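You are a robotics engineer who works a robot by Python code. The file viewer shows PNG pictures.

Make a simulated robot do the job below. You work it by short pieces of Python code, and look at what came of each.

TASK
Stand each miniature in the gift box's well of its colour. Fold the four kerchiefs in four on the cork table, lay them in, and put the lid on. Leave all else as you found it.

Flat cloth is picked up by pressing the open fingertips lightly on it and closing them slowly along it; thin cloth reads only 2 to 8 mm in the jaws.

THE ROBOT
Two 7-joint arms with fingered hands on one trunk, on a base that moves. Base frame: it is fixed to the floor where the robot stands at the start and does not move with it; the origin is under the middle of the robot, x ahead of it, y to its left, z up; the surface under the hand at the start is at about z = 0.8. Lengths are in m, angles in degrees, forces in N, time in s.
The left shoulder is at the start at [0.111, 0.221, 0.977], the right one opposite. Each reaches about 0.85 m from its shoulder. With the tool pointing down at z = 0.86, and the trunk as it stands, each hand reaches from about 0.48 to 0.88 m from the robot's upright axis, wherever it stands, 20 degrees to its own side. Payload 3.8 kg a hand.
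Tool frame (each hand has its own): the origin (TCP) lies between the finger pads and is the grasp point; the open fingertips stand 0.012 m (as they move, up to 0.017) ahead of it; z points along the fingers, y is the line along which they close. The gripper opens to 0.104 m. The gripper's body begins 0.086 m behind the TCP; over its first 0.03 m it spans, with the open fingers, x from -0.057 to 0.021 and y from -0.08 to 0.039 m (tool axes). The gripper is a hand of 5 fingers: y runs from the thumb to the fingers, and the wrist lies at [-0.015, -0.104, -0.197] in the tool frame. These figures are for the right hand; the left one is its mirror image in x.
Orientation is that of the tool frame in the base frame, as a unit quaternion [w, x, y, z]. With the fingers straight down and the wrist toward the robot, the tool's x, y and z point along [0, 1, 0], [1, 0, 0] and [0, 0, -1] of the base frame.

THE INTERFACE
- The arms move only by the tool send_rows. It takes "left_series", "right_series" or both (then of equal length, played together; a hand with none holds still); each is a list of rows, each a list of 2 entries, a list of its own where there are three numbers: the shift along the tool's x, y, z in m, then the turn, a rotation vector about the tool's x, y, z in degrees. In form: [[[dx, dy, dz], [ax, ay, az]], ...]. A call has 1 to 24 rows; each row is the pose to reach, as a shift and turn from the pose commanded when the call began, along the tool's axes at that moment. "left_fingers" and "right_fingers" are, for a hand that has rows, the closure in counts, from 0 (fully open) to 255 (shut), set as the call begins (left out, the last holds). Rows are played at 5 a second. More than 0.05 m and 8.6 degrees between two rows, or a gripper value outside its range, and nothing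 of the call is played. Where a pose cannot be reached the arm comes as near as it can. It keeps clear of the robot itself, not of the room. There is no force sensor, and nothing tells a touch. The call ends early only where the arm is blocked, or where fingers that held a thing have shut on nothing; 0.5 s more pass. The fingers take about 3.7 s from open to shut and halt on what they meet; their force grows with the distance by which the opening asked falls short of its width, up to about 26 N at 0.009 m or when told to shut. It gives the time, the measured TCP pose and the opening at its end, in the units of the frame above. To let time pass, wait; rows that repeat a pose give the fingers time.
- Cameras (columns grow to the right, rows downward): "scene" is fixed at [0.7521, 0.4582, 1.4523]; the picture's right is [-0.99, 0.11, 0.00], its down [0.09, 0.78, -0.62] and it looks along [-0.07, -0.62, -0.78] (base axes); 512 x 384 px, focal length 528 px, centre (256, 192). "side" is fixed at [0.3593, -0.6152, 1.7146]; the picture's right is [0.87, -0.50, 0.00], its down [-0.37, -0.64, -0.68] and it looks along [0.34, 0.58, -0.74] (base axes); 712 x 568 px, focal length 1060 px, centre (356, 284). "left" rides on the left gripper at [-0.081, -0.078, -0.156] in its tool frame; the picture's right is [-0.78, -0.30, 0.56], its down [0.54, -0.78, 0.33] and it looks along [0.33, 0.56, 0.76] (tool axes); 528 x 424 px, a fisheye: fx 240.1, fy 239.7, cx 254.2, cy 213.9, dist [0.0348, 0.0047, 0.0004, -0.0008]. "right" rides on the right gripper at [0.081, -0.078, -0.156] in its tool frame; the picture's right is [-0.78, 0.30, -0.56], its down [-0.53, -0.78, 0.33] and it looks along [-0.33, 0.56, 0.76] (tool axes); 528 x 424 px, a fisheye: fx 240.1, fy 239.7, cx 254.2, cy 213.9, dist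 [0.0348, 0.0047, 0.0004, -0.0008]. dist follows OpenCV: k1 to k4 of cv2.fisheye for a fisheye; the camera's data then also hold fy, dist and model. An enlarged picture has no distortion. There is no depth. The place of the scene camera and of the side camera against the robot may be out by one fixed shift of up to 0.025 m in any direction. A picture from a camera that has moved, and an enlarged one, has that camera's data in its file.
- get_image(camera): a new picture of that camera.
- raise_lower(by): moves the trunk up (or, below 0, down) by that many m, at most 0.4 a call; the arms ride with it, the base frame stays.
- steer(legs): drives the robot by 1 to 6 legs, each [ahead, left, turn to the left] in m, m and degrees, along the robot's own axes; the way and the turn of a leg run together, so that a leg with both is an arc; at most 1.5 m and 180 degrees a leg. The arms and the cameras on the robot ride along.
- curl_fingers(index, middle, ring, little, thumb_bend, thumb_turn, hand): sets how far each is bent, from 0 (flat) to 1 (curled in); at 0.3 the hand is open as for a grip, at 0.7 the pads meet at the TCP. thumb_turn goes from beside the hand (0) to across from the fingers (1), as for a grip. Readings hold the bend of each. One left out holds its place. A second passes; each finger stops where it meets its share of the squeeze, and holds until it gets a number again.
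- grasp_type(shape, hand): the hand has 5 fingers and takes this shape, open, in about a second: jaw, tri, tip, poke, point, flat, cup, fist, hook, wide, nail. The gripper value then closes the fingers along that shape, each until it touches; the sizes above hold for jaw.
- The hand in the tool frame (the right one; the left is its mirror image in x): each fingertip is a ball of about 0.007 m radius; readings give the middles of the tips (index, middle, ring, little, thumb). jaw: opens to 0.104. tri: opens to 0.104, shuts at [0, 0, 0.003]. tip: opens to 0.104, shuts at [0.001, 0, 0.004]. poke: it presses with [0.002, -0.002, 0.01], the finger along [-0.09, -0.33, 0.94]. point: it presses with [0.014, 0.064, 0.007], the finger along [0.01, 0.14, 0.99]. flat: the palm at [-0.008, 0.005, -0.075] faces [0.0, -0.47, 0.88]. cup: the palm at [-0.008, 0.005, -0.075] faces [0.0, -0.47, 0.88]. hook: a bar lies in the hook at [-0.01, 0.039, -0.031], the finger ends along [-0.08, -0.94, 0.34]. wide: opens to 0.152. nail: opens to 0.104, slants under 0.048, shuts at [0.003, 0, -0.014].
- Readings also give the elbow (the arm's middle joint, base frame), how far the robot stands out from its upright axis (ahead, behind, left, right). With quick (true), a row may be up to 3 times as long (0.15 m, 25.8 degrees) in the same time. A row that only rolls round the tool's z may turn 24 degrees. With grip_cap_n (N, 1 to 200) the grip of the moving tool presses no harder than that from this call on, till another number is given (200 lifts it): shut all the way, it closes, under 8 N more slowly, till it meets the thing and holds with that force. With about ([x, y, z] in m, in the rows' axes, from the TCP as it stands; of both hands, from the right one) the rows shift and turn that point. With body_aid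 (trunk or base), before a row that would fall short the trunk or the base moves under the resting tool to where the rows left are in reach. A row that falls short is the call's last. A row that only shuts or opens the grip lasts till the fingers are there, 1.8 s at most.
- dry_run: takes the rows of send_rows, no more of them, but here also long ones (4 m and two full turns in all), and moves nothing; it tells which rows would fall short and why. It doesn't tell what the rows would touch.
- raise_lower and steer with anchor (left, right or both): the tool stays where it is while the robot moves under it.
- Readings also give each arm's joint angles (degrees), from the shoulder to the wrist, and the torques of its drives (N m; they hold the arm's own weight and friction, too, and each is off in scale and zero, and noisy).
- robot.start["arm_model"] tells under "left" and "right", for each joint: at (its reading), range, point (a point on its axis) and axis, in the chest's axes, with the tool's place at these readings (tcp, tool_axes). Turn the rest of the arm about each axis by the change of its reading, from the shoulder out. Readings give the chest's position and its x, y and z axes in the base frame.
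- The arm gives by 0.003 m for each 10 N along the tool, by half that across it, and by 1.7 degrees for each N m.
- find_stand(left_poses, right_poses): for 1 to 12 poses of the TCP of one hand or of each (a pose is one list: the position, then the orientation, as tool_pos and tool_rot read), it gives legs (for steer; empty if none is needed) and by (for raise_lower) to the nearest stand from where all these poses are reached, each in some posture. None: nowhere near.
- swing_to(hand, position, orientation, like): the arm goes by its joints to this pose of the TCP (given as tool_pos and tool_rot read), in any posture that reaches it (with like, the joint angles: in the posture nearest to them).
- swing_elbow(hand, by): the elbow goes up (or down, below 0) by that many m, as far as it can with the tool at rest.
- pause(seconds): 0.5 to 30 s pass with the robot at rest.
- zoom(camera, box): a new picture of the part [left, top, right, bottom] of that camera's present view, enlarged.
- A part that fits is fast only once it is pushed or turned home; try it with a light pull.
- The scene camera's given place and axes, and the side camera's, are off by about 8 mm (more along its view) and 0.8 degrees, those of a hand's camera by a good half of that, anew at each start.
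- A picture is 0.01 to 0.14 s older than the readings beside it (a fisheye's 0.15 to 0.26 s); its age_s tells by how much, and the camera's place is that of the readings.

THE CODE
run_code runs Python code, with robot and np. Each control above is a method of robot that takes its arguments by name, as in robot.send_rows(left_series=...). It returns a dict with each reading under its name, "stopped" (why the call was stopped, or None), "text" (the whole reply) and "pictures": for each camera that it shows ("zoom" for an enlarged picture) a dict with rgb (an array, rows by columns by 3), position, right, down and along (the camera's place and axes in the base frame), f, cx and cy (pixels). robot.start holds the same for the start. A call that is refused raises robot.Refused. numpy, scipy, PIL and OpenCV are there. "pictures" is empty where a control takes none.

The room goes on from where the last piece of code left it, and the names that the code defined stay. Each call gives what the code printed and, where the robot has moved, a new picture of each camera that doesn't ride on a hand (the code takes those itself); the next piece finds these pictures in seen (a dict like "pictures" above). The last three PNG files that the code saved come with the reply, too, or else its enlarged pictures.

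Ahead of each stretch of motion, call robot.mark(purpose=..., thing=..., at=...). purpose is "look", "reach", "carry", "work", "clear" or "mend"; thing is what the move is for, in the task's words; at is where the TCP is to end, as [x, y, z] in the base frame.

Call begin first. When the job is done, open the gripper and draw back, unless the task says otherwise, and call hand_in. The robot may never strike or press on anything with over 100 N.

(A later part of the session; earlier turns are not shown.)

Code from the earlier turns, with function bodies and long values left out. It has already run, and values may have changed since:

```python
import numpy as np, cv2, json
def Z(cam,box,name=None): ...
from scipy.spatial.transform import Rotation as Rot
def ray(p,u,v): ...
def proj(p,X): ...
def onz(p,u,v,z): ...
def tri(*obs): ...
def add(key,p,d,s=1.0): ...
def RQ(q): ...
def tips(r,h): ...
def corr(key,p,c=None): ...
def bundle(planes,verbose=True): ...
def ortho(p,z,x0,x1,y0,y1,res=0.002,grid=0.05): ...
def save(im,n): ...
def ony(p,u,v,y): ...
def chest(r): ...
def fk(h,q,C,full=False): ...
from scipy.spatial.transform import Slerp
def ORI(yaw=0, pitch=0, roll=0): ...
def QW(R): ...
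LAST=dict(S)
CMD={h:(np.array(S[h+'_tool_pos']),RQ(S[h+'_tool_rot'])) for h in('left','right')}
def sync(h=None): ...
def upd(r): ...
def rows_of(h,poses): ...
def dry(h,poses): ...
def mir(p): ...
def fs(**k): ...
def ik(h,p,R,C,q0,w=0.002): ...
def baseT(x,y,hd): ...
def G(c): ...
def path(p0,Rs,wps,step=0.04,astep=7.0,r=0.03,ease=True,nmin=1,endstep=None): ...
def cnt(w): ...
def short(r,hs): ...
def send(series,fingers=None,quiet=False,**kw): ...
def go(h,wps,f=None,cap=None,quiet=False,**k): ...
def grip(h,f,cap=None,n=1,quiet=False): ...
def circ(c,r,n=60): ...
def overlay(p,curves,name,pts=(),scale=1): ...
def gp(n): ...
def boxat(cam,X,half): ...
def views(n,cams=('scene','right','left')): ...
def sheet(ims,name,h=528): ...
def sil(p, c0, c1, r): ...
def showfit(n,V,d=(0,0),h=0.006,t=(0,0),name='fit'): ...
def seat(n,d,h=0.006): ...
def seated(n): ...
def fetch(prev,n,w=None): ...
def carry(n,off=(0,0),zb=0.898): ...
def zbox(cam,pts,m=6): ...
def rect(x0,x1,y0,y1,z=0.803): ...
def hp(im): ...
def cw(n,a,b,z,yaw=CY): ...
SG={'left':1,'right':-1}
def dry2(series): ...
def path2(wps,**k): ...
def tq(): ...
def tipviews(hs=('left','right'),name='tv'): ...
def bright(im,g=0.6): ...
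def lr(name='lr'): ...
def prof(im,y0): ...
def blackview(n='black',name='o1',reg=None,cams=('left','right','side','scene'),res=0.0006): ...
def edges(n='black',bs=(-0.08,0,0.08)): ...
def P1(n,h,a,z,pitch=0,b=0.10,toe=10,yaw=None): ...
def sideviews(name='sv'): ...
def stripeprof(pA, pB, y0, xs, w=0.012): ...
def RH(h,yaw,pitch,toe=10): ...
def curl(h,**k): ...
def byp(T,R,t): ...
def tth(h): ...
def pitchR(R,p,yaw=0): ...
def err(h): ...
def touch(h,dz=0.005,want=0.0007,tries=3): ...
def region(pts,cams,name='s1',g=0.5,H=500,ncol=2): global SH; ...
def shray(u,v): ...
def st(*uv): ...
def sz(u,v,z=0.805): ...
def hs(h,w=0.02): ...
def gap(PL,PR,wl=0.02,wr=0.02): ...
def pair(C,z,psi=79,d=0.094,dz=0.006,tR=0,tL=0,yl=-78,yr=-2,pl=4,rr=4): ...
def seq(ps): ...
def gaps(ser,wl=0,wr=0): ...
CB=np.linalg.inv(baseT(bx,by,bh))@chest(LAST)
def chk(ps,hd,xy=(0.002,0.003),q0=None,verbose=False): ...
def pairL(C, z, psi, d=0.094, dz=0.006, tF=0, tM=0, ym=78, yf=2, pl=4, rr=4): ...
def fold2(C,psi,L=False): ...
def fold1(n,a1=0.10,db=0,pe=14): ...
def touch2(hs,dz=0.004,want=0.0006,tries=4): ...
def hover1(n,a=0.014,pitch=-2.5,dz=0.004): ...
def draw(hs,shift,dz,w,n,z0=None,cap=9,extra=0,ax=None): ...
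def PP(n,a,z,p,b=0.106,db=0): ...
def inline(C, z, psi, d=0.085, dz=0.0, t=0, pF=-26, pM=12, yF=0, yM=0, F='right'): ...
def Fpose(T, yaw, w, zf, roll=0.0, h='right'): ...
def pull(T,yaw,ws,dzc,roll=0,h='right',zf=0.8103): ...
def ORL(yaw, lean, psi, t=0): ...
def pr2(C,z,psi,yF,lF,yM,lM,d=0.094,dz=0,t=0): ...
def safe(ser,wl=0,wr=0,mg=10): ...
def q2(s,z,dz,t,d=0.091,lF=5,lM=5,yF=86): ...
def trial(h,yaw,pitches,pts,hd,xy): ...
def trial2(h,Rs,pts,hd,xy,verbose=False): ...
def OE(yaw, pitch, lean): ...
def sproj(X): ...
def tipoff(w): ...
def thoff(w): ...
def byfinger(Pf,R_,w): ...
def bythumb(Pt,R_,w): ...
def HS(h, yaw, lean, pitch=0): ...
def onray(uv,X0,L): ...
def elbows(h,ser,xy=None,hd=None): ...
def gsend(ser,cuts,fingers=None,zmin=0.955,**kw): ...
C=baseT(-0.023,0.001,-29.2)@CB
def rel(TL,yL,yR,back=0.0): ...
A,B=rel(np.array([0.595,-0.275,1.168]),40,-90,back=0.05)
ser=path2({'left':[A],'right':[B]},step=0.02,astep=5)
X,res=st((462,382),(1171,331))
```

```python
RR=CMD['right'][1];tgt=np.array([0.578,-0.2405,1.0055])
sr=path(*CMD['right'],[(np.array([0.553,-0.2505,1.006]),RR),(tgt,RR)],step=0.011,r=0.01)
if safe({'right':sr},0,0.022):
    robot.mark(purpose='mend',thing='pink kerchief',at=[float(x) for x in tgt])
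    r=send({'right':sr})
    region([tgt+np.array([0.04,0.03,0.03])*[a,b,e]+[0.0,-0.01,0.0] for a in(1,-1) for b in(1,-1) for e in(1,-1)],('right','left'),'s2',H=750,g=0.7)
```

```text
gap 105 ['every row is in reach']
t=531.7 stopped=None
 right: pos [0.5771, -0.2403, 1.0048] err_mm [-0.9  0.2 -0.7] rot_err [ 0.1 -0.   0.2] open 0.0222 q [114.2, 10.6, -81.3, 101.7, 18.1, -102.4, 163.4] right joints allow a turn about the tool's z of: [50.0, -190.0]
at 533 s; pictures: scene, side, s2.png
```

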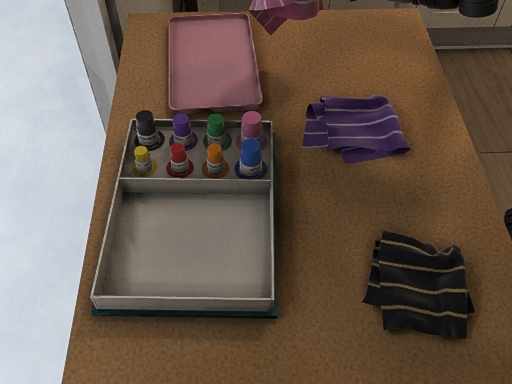

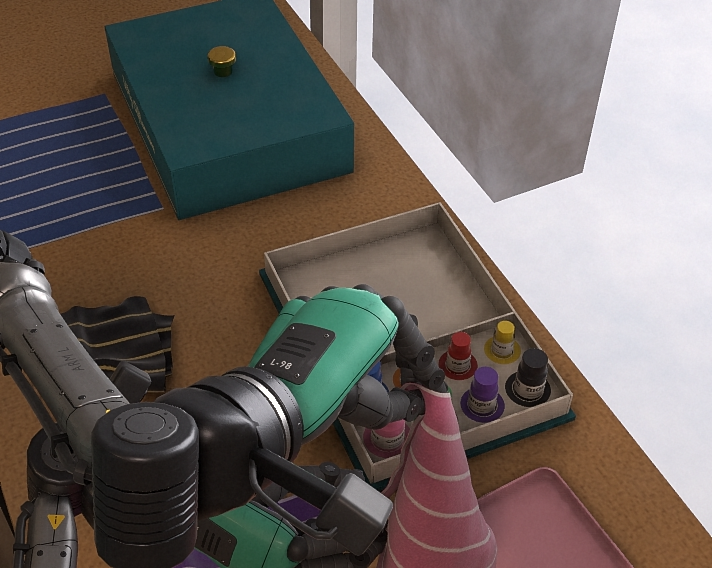

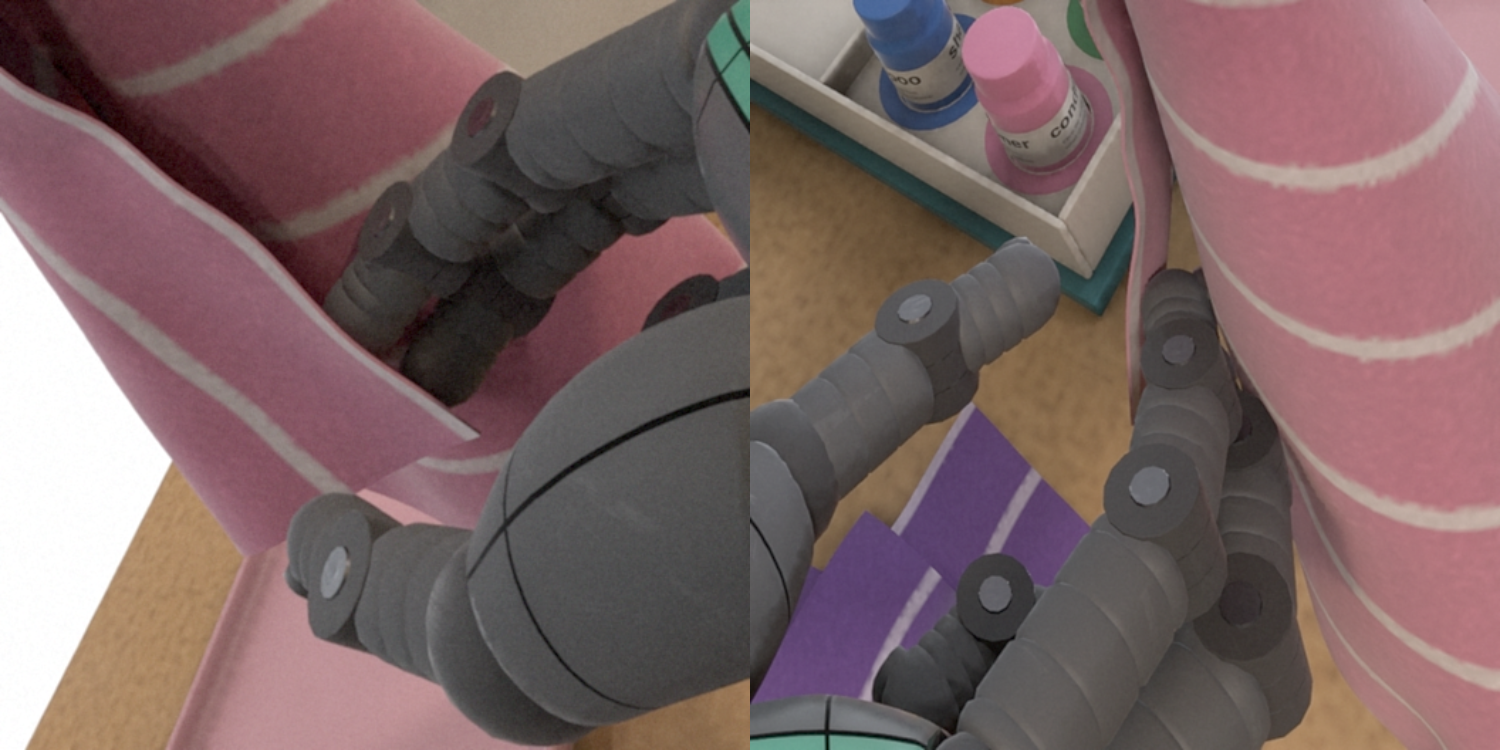

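```python
p0,R_=CMD['right']
robot.mark(purpose='mend',thing='pink kerchief',at=[0.575,-0.44,1.085])
r=send({'right':[(p0+np.array([0.004,-0.005,0])*k/4,R_) for k in (1,2,3,4,4)]},{'right':255},grip_cap_n=10)
wl=[(np.array([0.61,-0.26,1.16]),HS('left',28,24,28)),(np.array([0.595,-0.245,1.10]),HS('left',8,22,18))]
wr=[(np.array([0.52,-0.33,1.03]),HS('right',-50,55,5)),(np.array([0.575,-0.425,1.09]),HS('right',-2,20,16))]
ser=path2({'left':wl,'right':wr},step=0.025,astep=6)
print(len(ser['left']),[round(np.linalg.norm(a[0]-b[0]),3) for a,b in zip(ser['left'],ser['right'])])
print(elbows('left',ser['left']));print(elbows('right',ser['right']))
if safe(ser,0,0):
    gsend(ser,[9],zmin=0.94)
    region(np.vstack([rect(0.53,0.64,-0.45,-0.22,0.84),rect(0.55,0.62,-0.45,-0.22,1.11)]),('left','right'),'s1',H=800,g=0.6)
```

```text
t=534.2 stopped=None
 right: pos [0.5816, -0.2448, 1.0046] err_mm [-0.4  0.7 -0.9] rot_err [ 0.3 -0.   0.2] open 0.0 q [114.9, 11.0, -82.1, 100.9, 18.8, -101.1, 163.9] right joints allow a turn about the tool's z of: [50.0, -190.0]
18 [np.float64(0.163), np.float64(0.158), np.float64(0.156), np.float64(0.156), np.float64(0.157), np.float64(0.158), np.float64(0.159), np.float64(0.159), np.float64(0.157), np.float64(0.154), np.float64(0.152), np.float64(0.152), np.float64(0.154), np.float64(0.158), np.float64(0.163), np.float64(0.171), np.float64(0.178), np.float64(0.181)]
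[(np.float64(1.155), -110, 0), (np.float64(1.157), -109, 0), (np.float64(1.158), -108, 0), (np.float64(1.158), -107, 0), (np.float64(1.158), -106, 0), (np.float64(1.156), -105, 0), (np.float64(1.154), -104, 0), (np.float64(1.153), -103, 0), (np.float64(1.15), -102, 0), (np.float64(1.148), -101, 0), (np.float64(1.145), -100, 0), (np.float64(1.142), -99, 0), (np.float64(1.138), -98, 0), (np.float64(1.134), -97, 0), (np.float64(1.131), -96, 0), (np.float64(1.127), -94, 0), (np.float64(1.123), -93, 0), (np.float64(1.122), -93, 0)]
[(np.float64(1.006), -98, 0), (np.float64(1.007), -92, 0), (np.float64(1.008), -86, 0), (np.float64(1.008), -80, 0), (np.float64(1.008), -74, 0), (np.float64(1.009), -68, 0), (np.float64(1.01), -62, 0), (np.float64(1.012), -58, 0), (np.float64(1.014), -56, 0), (np.float64(1.017), -54, 0), (np.float64(1.02), -54, 0), (np.float64(1.023), -54, 0), (np.float64(1.027), -56, 0), (np.float64(1.032), -58, 0), (np.float64(1.038), -61, 0), (np.float64(1.047), -64, 0), (np.float64(1.055), -67, 0), (np.float64(1.06), -69, 0)]
gap 16 ['every row is in reach']
9 None {'left': (1.1509, [53.1, -103.5, 100.7]), 'right': (1.016, [63.3, -55.3, 98.1])}
18 None {'left': (1.1219, [60.1, -94.4, 96.5]), 'right': (1.06, [98.4, -68.7, 6.3])}
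at 541 s; pictures: scene, side, s1.png
```

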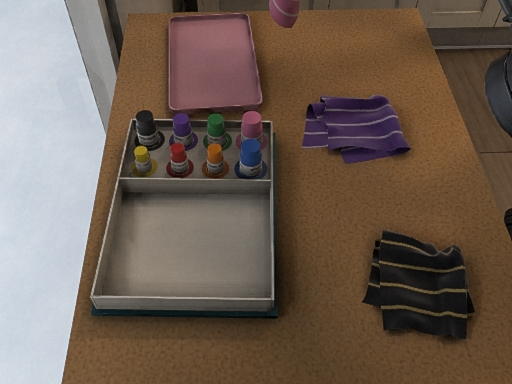

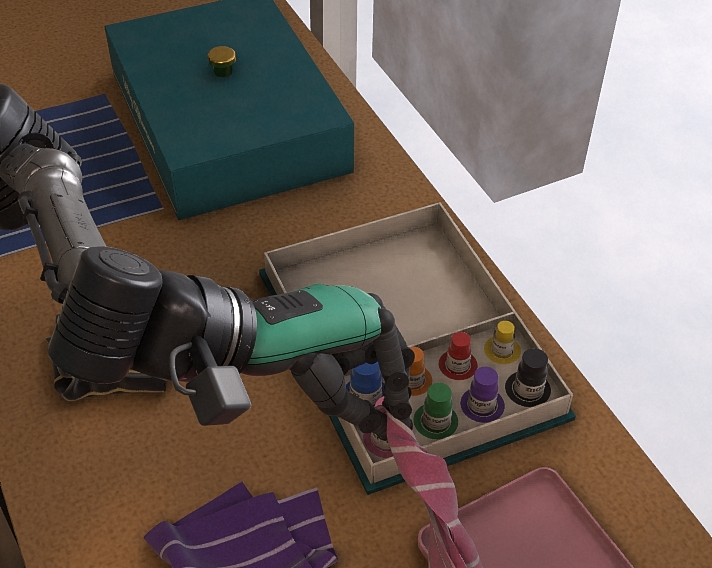

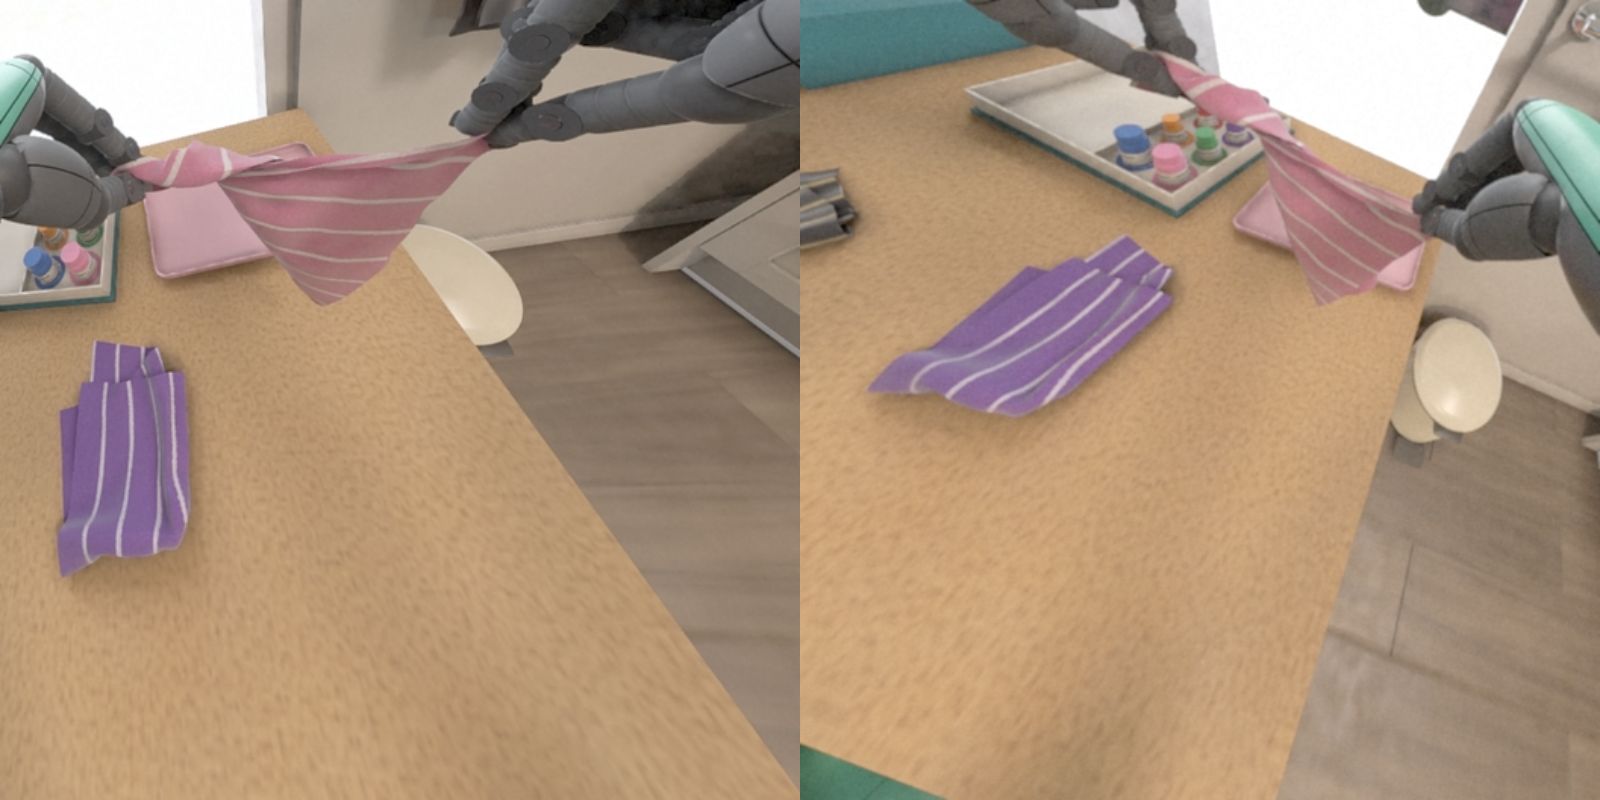

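```python
wl=[(np.array([0.60,-0.25,1.06]),HS('left',2,20,15)),(np.array([0.405,-0.262,0.865]),HS('left',-12,16,6))]
wr=[(np.array([0.585,-0.43,1.052]),HS('right',-2,20,15)),(np.array([0.385,-0.44,0.85]),HS('right',-2,16,6))]
ser=path2({'left':wl,'right':wr},step=0.03,r=0.015)
print(elbows('left',ser['left']))
if safe(ser,0,0):
    robot.mark(purpose='mend',thing='pink kerchief',at=[float(x) for x in wr[-1][0]])
    r=send(ser);print(LAST['left_elbow'])
    region(np.vstack([rect(0.38,0.65,-0.47,-0.24,0.80),rect(0.38,0.6,-0.45,-0.25,0.86)]),('left','right','scene'),'s1',H=600,g=0.6)
    blackview('pink','o1',reg=(0.33,0.68,-0.50,-0.20),cams=('right','scene'))
```

```text
[(np.float64(1.114), -91, 0), (np.float64(1.102), -89, 0), (np.float64(1.096), -89, 0), (np.float64(1.091), -89, 0), (np.float64(1.086), -90, 0), (np.float64(1.081), -90, 0), (np.float64(1.076), -90, 0), (np.float64(1.072), -90, 0), (np.float64(1.067), -90, 0), (np.float64(1.061), -91, 0), (np.float64(1.056), -91, 0), (np.float64(1.051), -91, 0), (np.float64(1.049), -91, 0)]
gap 68 ['every row is in reach']
t=544.2 stopped=None
 left: pos [0.4045, -0.2619, 0.865] err_mm [-0.5  0.1  0. ] rot_err [ 0.2 -0.2  0.1] open 0.0 q [125.9, 28.9, -92.1, 126.1, 58.7, -91.9, 119.1]
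 right: pos [0.3853, -0.4404, 0.849] err_mm [ 0.3 -0.4 -1. ] rot_err [-0.1  0.   0.1] open 0.0 q [100.4, 72.0, -71.6, 112.8, 94.8, -54.0, 16.6] left joints allow a turn about the tool's z of: [270.0, -70.0] right joints allow a turn about the tool's z of: [180.0, -170.0]
[0.465, 0.1128, 1.052]
at 544 s; pictures: scene, side, s1.png, o1.png
```

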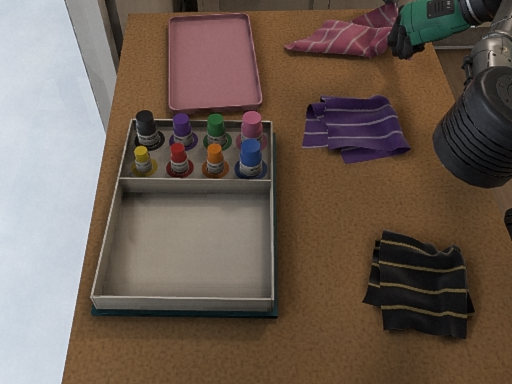

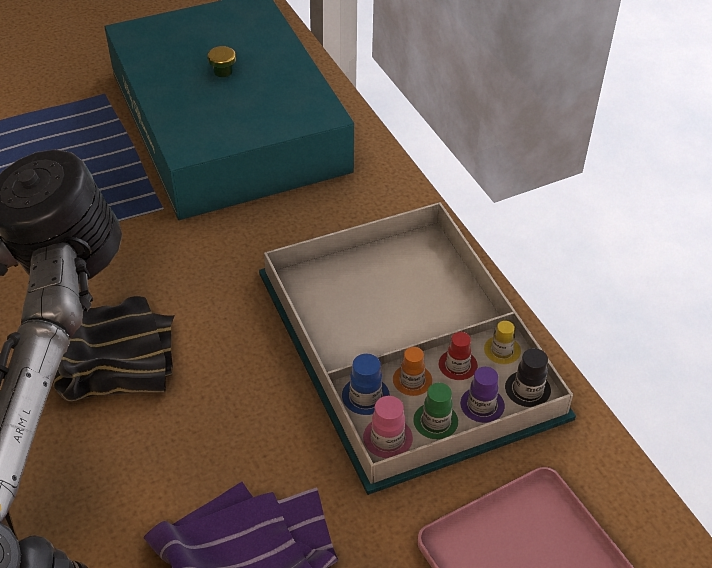

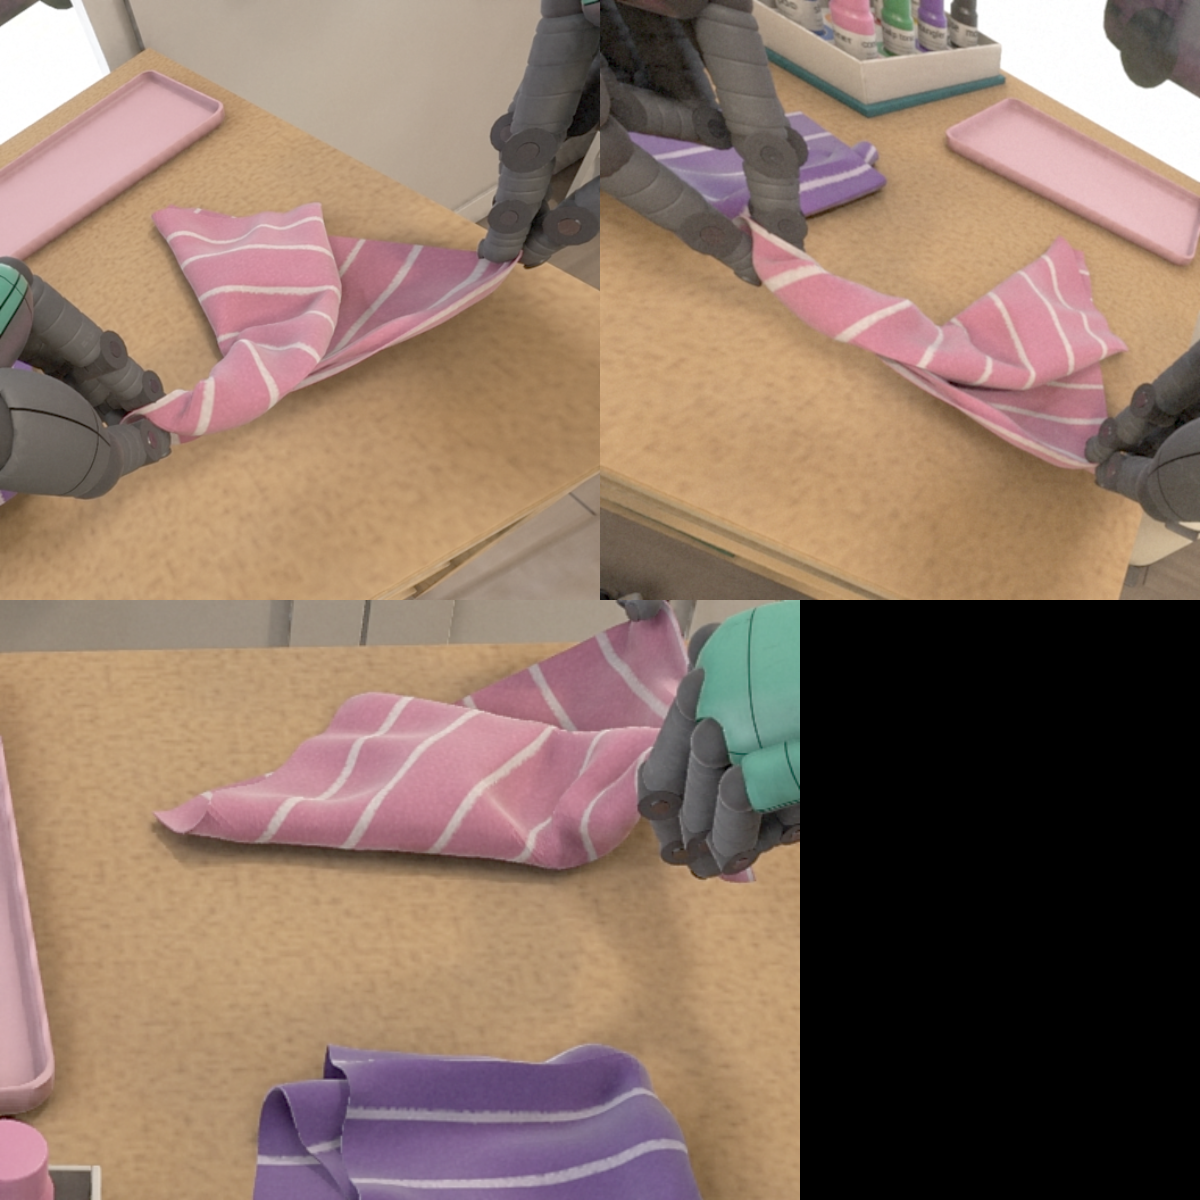

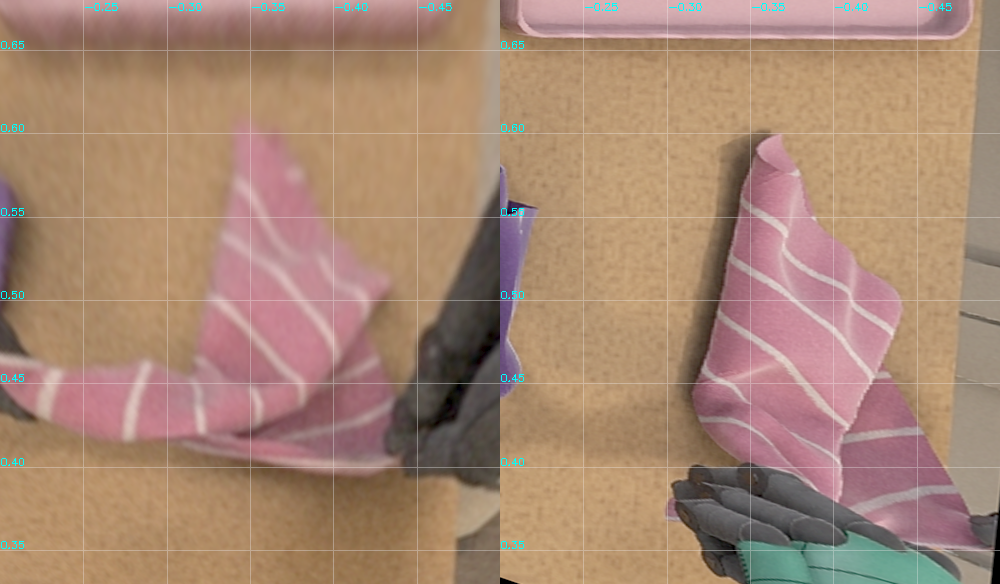

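```python
robot.mark(purpose='mend',thing='pink kerchief',at=[0.58,-0.355,0.86])
r=send({'left':[CMD['left']]*3},{'left':cnt(0.045)},quiet=True)
PLp=(np.array([0.578,-0.352,0.862]),ORI(-80,4,0))
sl=path(*CMD['left'],[(CMD['left'][0]+[0.015,0.005,0.045],HS('left',-22,14,6)),(np.array([0.53,-0.32,0.91]),HS('left',-60,4,4)),PLp],step=0.035,astep=7.5)
print(elbows('left',sl))
if safe({'left':sl},0.045,0):
    r=send({'left':sl});print(LAST['left_elbow'])
    region(np.vstack([rect(0.53,0.62,-0.40,-0.32,0.80),rect(0.53,0.62,-0.40,-0.32,0.83)]),('left','right','scene'),'s1',H=600,g=0.6)
```

```text
[(np.float64(1.054), -88, 0), (np.float64(1.057), -83, 0), (np.float64(1.054), -78, 0), (np.float64(1.049), -73, 0), (np.float64(1.044), -68, 0), (np.float64(1.039), -65, 0), (np.float64(1.034), -63, 0), (np.float64(1.024), -61, 0), (np.float64(1.011), -59, 0), (np.float64(1.001), -58, 0), (np.float64(0.997), -58, 0)]
gap 84 ['every row is in reach']
t=548.5 stopped=None
 left: pos [0.5771, -0.3519, 0.8623] err_mm [-0.9  0.1  0.3] rot_err [-0.1  0.1 -0.1] open 0.0433 q [114.4, 22.3, -83.3, 69.5, 93.2, -57.8, -4.1] left joints allow a turn about the tool's z of: [40.0, -120.0]
[0.4681, 0.0757, 1.002]
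at 549 s; pictures: scene, side, s1.png
```

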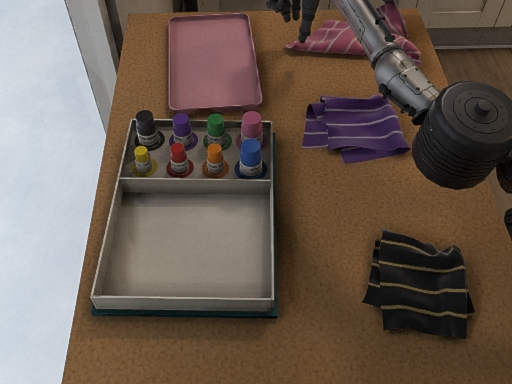

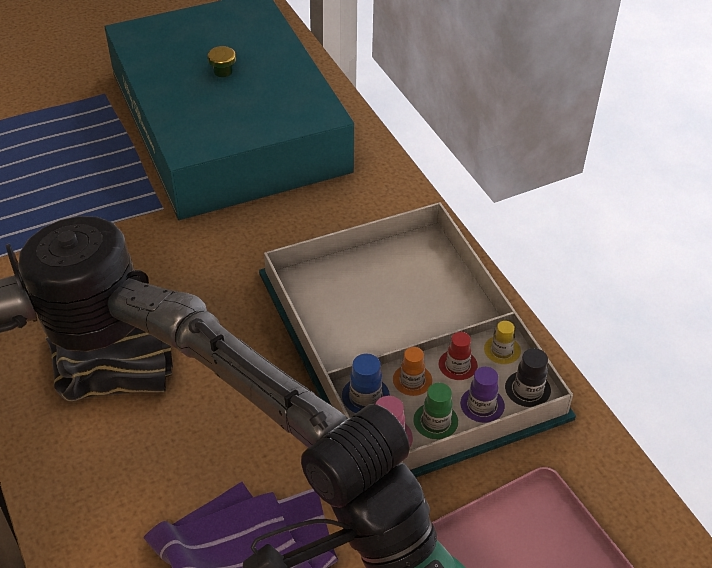

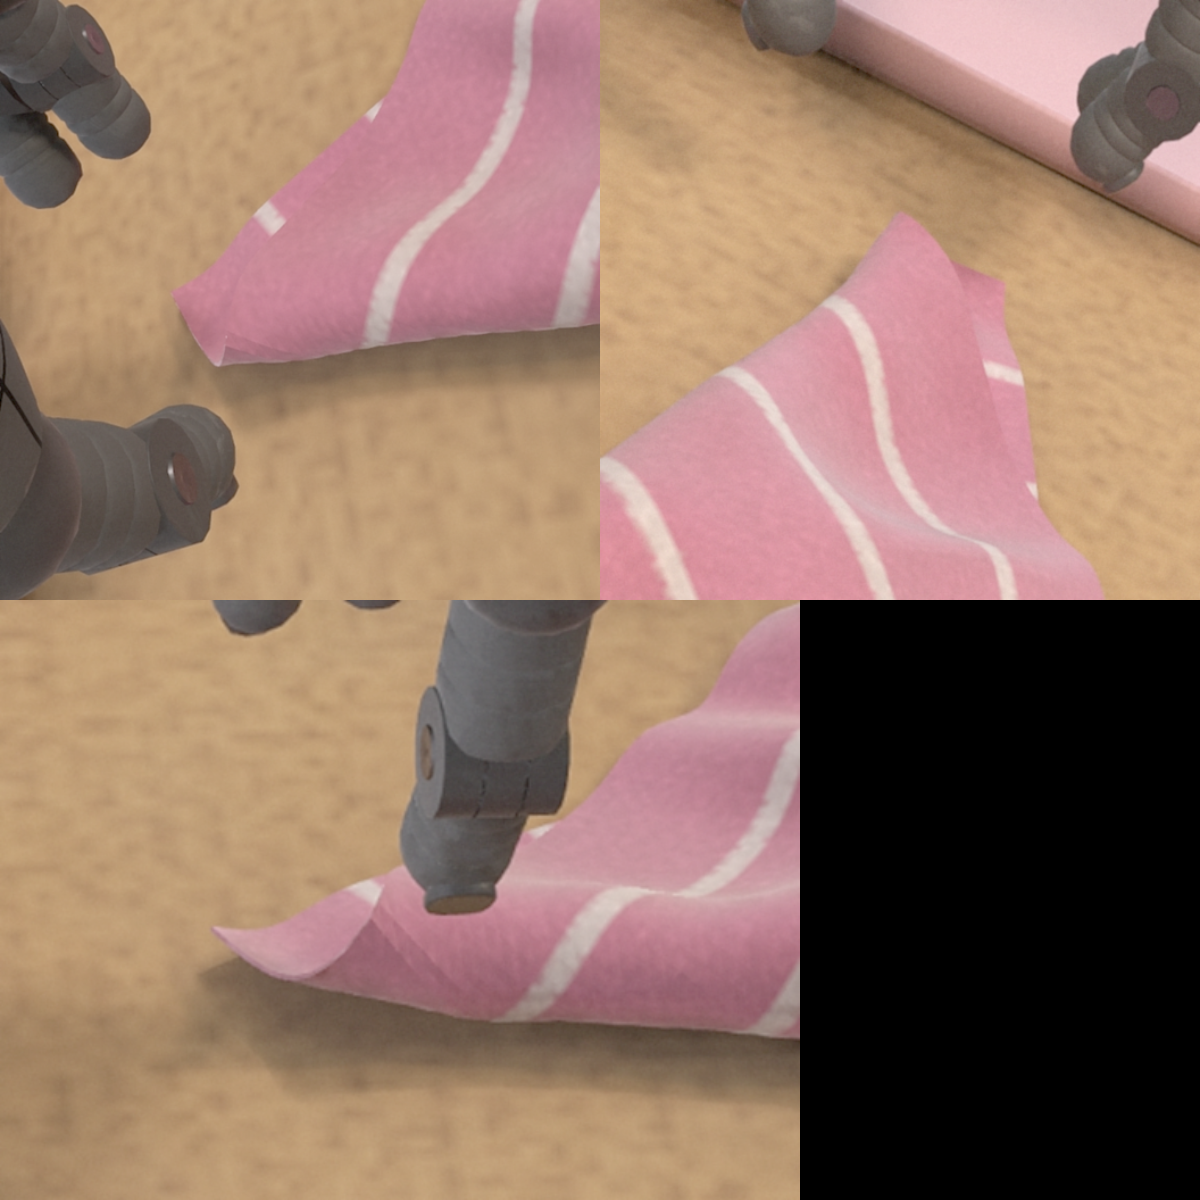

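```python
print('corner',st((173,295),(1005,284),(212,928)))
print('fold tip',st((219,366),(901,212),(305,978)))
print('s1 on Fo',st((262,207),(1023,380),(357,885)))
print('s1 on fold',st((377,343),(830,300),(515,1020)))
```

```text
corner (array([ 0.5993, -0.3693,  0.808 ]), [np.float64(2.2), np.float64(1.8), np.float64(1.9)])
fold tip (array([ 0.5888, -0.3467,  0.8169]), [np.float64(4.3), np.float64(3.6), np.float64(3.3)])
s1 on Fo (array([ 0.576 , -0.382 ,  0.8047]), [np.float64(2.6), np.float64(1.9), np.float64(2.3)])
s1 on fold (array([ 0.5591, -0.3433,  0.8108]), [np.float64(4.6), np.float64(4.1), np.float64(3.9)])
at 549 s; pictures: none, as the robot has not moved
```

```python
R_=ORI(-94,-1.5,0);w1=0.032
P=(np.array([0.578,-0.354,0.8162]),R_)
print((P[0]+R_.apply(tipoff(w1))).round(4),(P[0]+R_.apply(thoff(w1))).round(4))
sl=path(*CMD['left'],[(P[0]+[0,0,0.02],R_),P],step=0.012,astep=6)
if safe({'left':sl},w1,0):
    robot.mark(purpose='mend',thing='pink kerchief',at=[float(x) for x in P[0]])
    r=send({'left':sl},{'left':cnt(w1)});print(LAST['left_elbow'],np.round(tips(LAST,'left')[[0,1,4]],4))
    if not r['stopped']:
        r=grip('left',255,cap=10,n=6)
        region(np.vstack([rect(0.53,0.62,-0.40,-0.32,0.80),rect(0.53,0.62,-0.40,-0.32,0.84)]),('left','right','scene'),'s1',H=500,g=0.6)
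```

```text
[ 0.5764 -0.3768  0.8116] [ 0.5797 -0.33    0.8143]
gap 129 ['every row is in reach']
t=550.0 stopped=None
 left: pos [0.5779, -0.3539, 0.8163] err_mm [-0.1  0.1  0.1] rot_err [-0.1 -0.1  0.2] open 0.0312 q [109.7, 15.1, -80.5, 56.0, 99.2, -64.7, -26.7] left joints allow a turn about the tool's z of: [20.0, -120.0]
[0.4578, 0.04, 0.98] [[ 0.5674 -0.3761  0.812 ]
 [ 0.5848 -0.3778  0.8111]
 [ 0.5794 -0.3295  0.8142]]
t=553.3 stopped=None
 left: pos [0.578, -0.3537, 0.8163] err_mm [0.  0.3 0.1] rot_err [-0.  -0.1  0.2] open 0.0 q [109.7, 15.1, -80.6, 56.1, 99.2, -64.7, -26.6] left joints allow a turn about the tool's z of: [20.0, -120.0]
at 553 s; pictures: scene, side, s1.png
```

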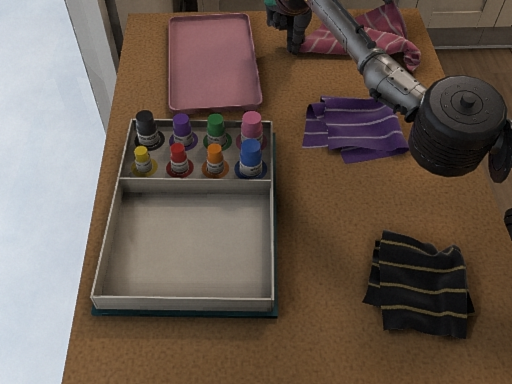

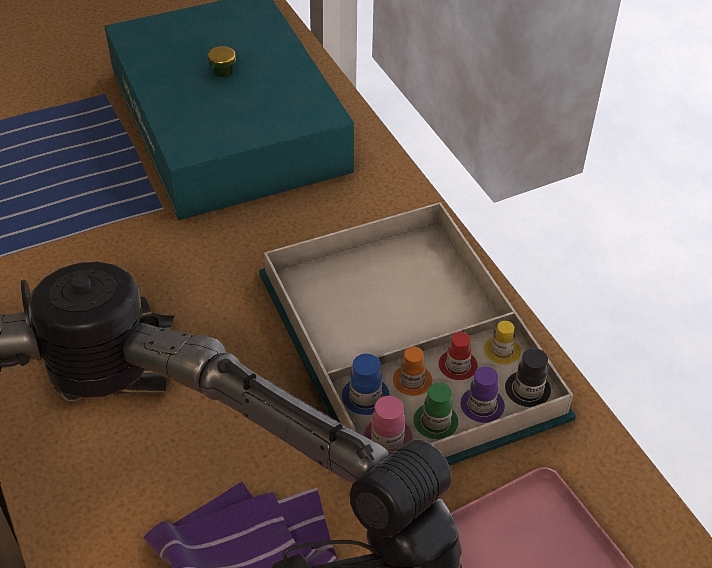

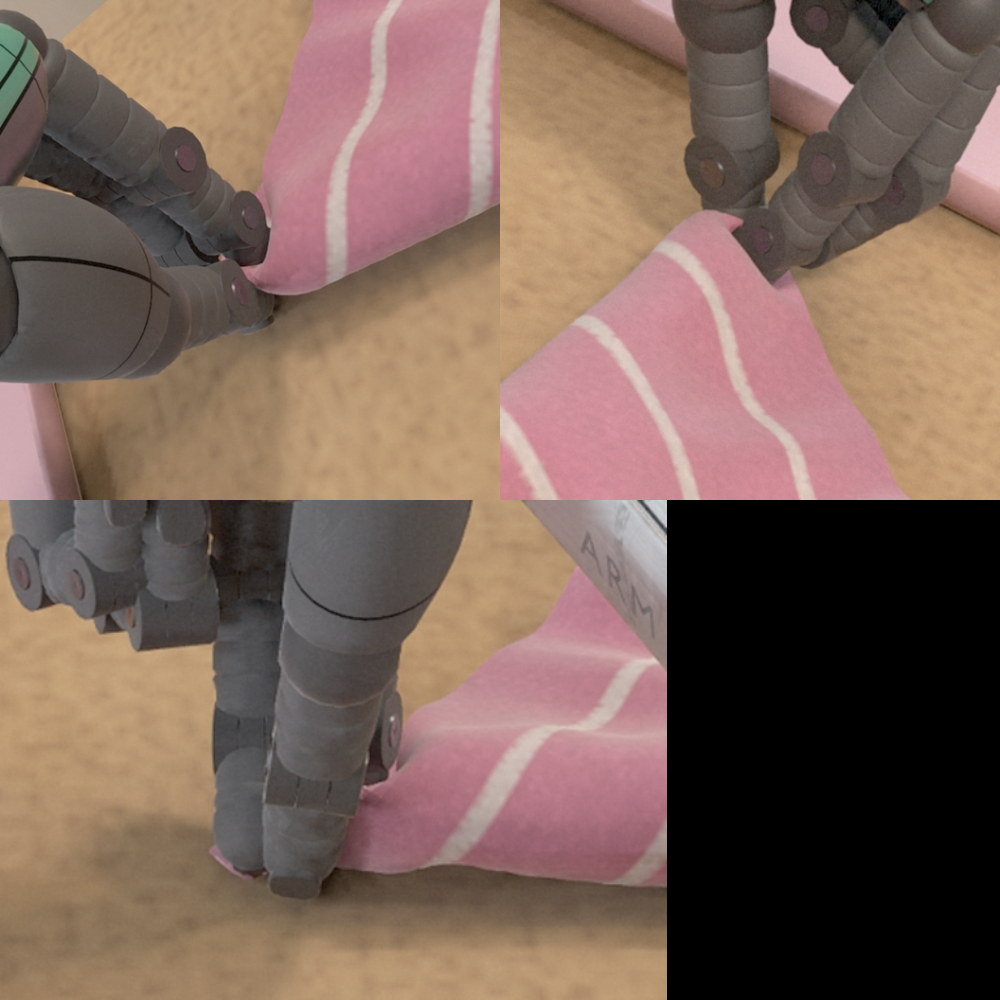

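```python
wl=[(np.array([0.585,-0.345,0.93]),HS('left',-85,5,8)),(np.array([0.61,-0.30,1.07]),HS('left',-55,16,20)),(np.array([0.595,-0.24,1.09]),HS('left',-18,20,16))]
wr=[(np.array([0.395,-0.44,0.94]),HS('right',-8,14,12)),(np.array([0.47,-0.455,1.07]),HS('right',-8,16,20)),(np.array([0.578,-0.45,1.09]),HS('right',5,20,16))]
def path_pair(wl,wr,N,ease=True):
    # both hands through matching waypoints, in step
    out={};m=len(wl);u=np.linspace(0,1,N+1)[1:]
    if ease: u=np.interp(u,[0,0.08,0.85,1],[0,0.045,0.92,1])
    for h,w in (('left',wl),('right',wr)):
        P=[CMD[h]]+list(w);pts=np.array([p[0] for p in P]);sl_=Slerp(np.arange(m+1),Rot.concatenate([p[1] for p in P]))
        from scipy.interpolate import PchipInterpolator
        f=PchipInterpolator(np.arange(m+1),pts);out[h]=[(f(x*m),sl_(min(x*m,m))) for x in u]
    return out
ser=path_pair(wl,wr,21)
print([round(float(np.linalg.norm(a[0]-b[0])),3) for a,b in zip(ser['left'],ser['right'])])
print(elbows('left',ser['left'])[::3])
if safe(ser,0,0):
    robot.mark(purpose='mend',thing='pink kerchief',at=[float(x) for x in wl[-1][0]])
    gsend(ser,[],zmin=0.94,grip_cap_n=14)
    region(np.vstack([rect(0.53,0.64,-0.46,-0.22,0.84),rect(0.55,0.62,-0.46,-0.22,1.11)]),('left','right'),'s1',H=800,g=0.6)
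```

```text
[0.214, 0.213, 0.213, 0.213, 0.213, 0.213, 0.213, 0.213, 0.213, 0.213, 0.212, 0.212, 0.209, 0.206, 0.204, 0.202, 0.202, 0.204, 0.206, 0.208, 0.211]
[(np.float64(0.982), -65, 0), (np.float64(0.996), -65, 0), (np.float64(1.013), -65, 0), (np.float64(1.039), -61, 0), (np.float64(1.056), -58, 0), (np.float64(1.074), -62, 0), (np.float64(1.088), -71, 0)]
gap 133 ['every row is in reach']
21 None {'left': (1.1011, [72.8, -74.7, 72.7]), 'right': (1.073, [102.5, -75.8, -12.2])}
at 559 s; pictures: scene, side, s1.png
```

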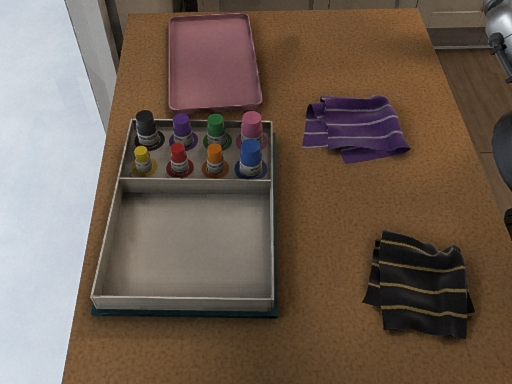

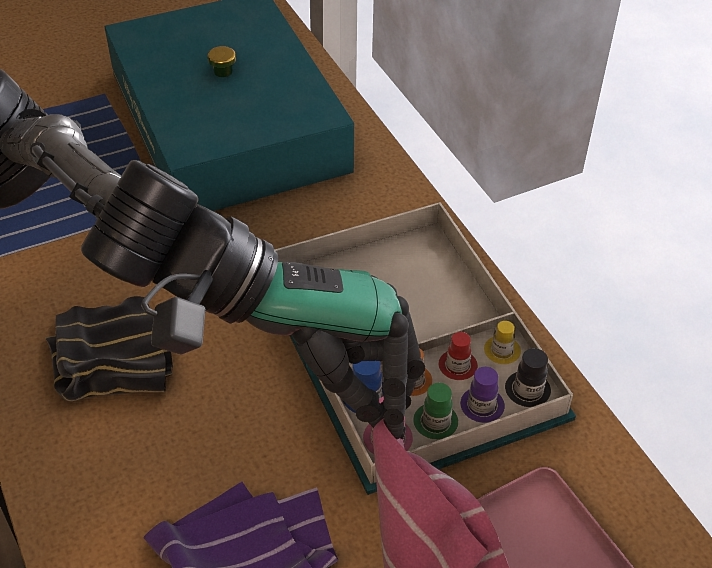

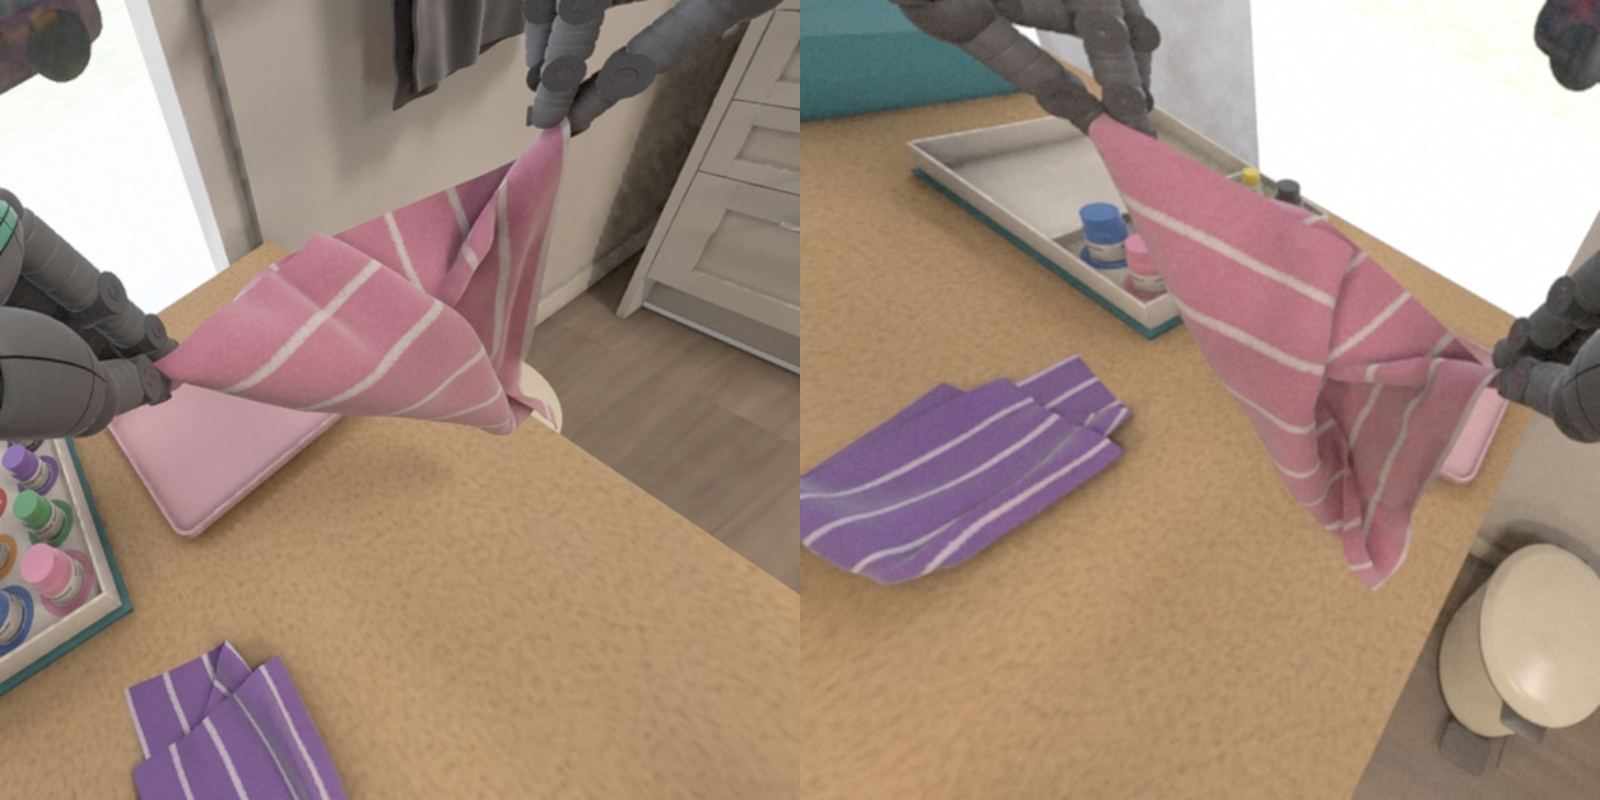

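```python
b={h:CMD[h] for h in SG}
def offs(lst): return {h:[(b[h][0]+np.array(d[:3]),pitchR(b[h][1],d[3],-4.4)) for d in lst] for h in SG}
lst=[(-0.03,0,0.012,0),(-0.065,0,0.028,0),(-0.10,0,0.045,0),(-0.10,0,0.045,0),(0.0,0,-0.02,0),(0.0,0,-0.02,0),(-0.03,0,0.0,0),(-0.07,0,0.03,0),(-0.10,0,0.045,0),(0.0,0,-0.02,0),(0.0,0,-0.02,0),(0,0,-0.01,0)]
ser=offs(lst)
if safe(ser,0,0):
    robot.mark(purpose='mend',thing='pink kerchief',at=[float(x) for x in ser['left'][-1][0]])
    r=send(ser,quick=True)
    region(np.vstack([rect(0.53,0.64,-0.46,-0.22,0.84),rect(0.55,0.62,-0.46,-0.22,1.11)]),('left','right'),'s1',H=800,g=0.6)
```

```text
gap 166 ['every row is in reach']
t=565.4 stopped=None
 left: pos [0.5943, -0.24, 1.0805] err_mm [-0.7  0.   0.5] rot_err [ 0.  -0.   0.1] open 0.0 q [139.4, 41.1, -85.0, 95.8, 72.0, -73.9, 73.7]
 right: pos [0.5774, -0.4491, 1.0793] err_mm [-0.6  0.9 -0.7] rot_err [-0.1 -0.1  0.4] open 0.0 q [125.0, 20.2, -60.7, 37.0, 102.5, -74.5, -10.9] left joints allow a turn about the tool's z of: [130.0, -100.0] right joints allow a turn about the tool's z of: [70.0, -10.0]
at 566 s; pictures: scene, side, s1.png
```

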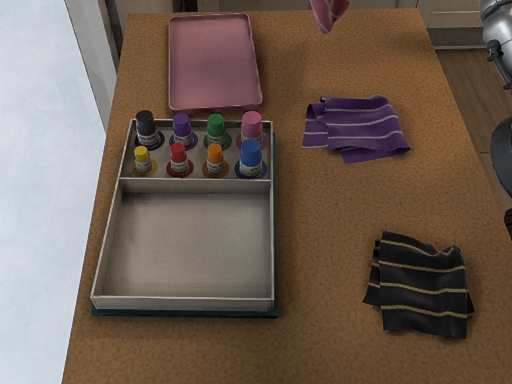

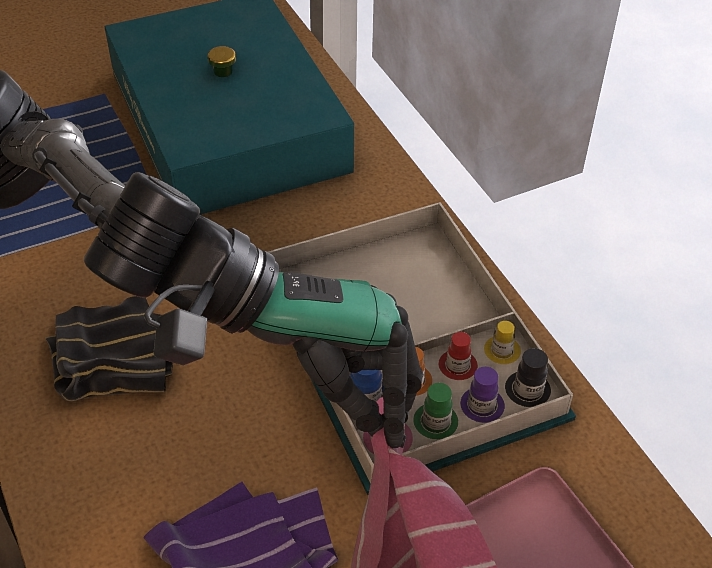

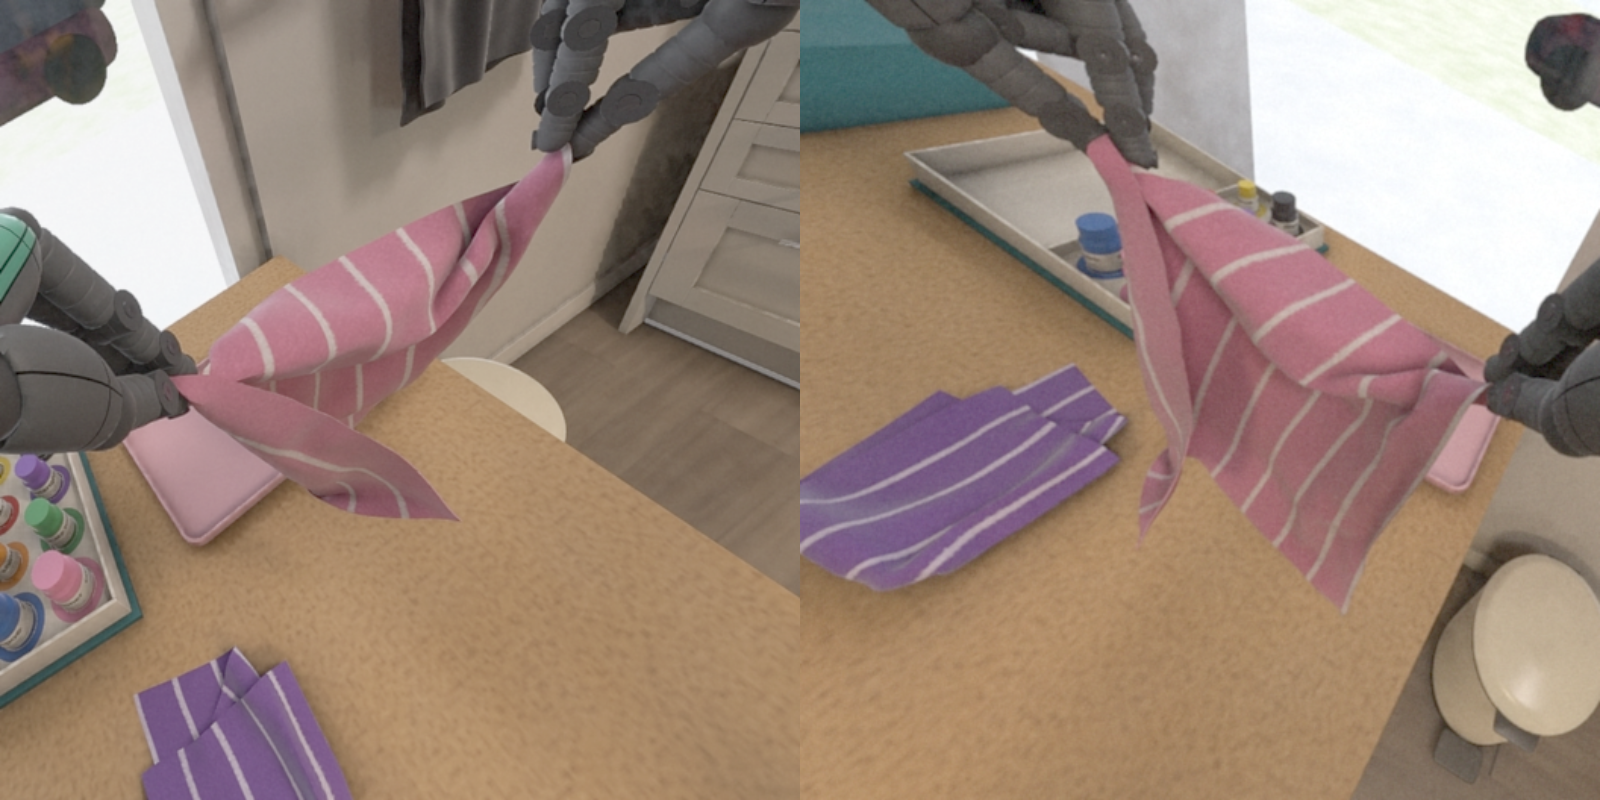

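```python
wl=[(np.array([0.575,-0.228,1.075]),HS('left',-58,8,20))]
wr=[(np.array([0.556,-0.453,1.075]),HS('right',32,4,24))]
ser=path2({'left':wl,'right':wr},astep=6)
print(elbows('left',ser['left'])[::2],elbows('right',ser['right'])[-1])
if safe(ser,0,0):
    robot.mark(purpose='mend',thing='pink kerchief',at=[float(x) for x in wl[-1][0]])
    r=send(ser)
    region(np.vstack([rect(0.50,0.62,-0.46,-0.22,0.83),rect(0.53,0.60,-0.46,-0.22,1.10)]),('left','right'),'s1',H=800,g=0.6)
```

```text
[(np.float64(1.093), -71, 0), (np.float64(1.083), -66, 0), (np.float64(1.073), -62, 0), (np.float64(1.066), -61, 0)] (np.float64(1.052), -79, 0)
gap 168 ['every row is in reach']
t=571.7 stopped=None
 left: pos [0.5744, -0.2281, 1.0749] err_mm [-0.6 -0.1 -0.1] rot_err [-0.  -0.1  0.1] open 0.0 q [131.9, 48.3, -77.3, 94.7, 92.5, -61.0, 25.5]
 right: pos [0.5562, -0.4523, 1.0737] err_mm [ 0.2  0.7 -1.3] rot_err [-0.   0.1  0.4] open 0.0 q [121.1, 22.1, -53.3, 38.0, 108.0, -79.7, -40.4] left joints allow a turn about the tool's z of: [100.0, -140.0] right joints allow a turn about the tool's z of: [120.0, -10.0]
at 573 s; pictures: scene, side, s1.png
```

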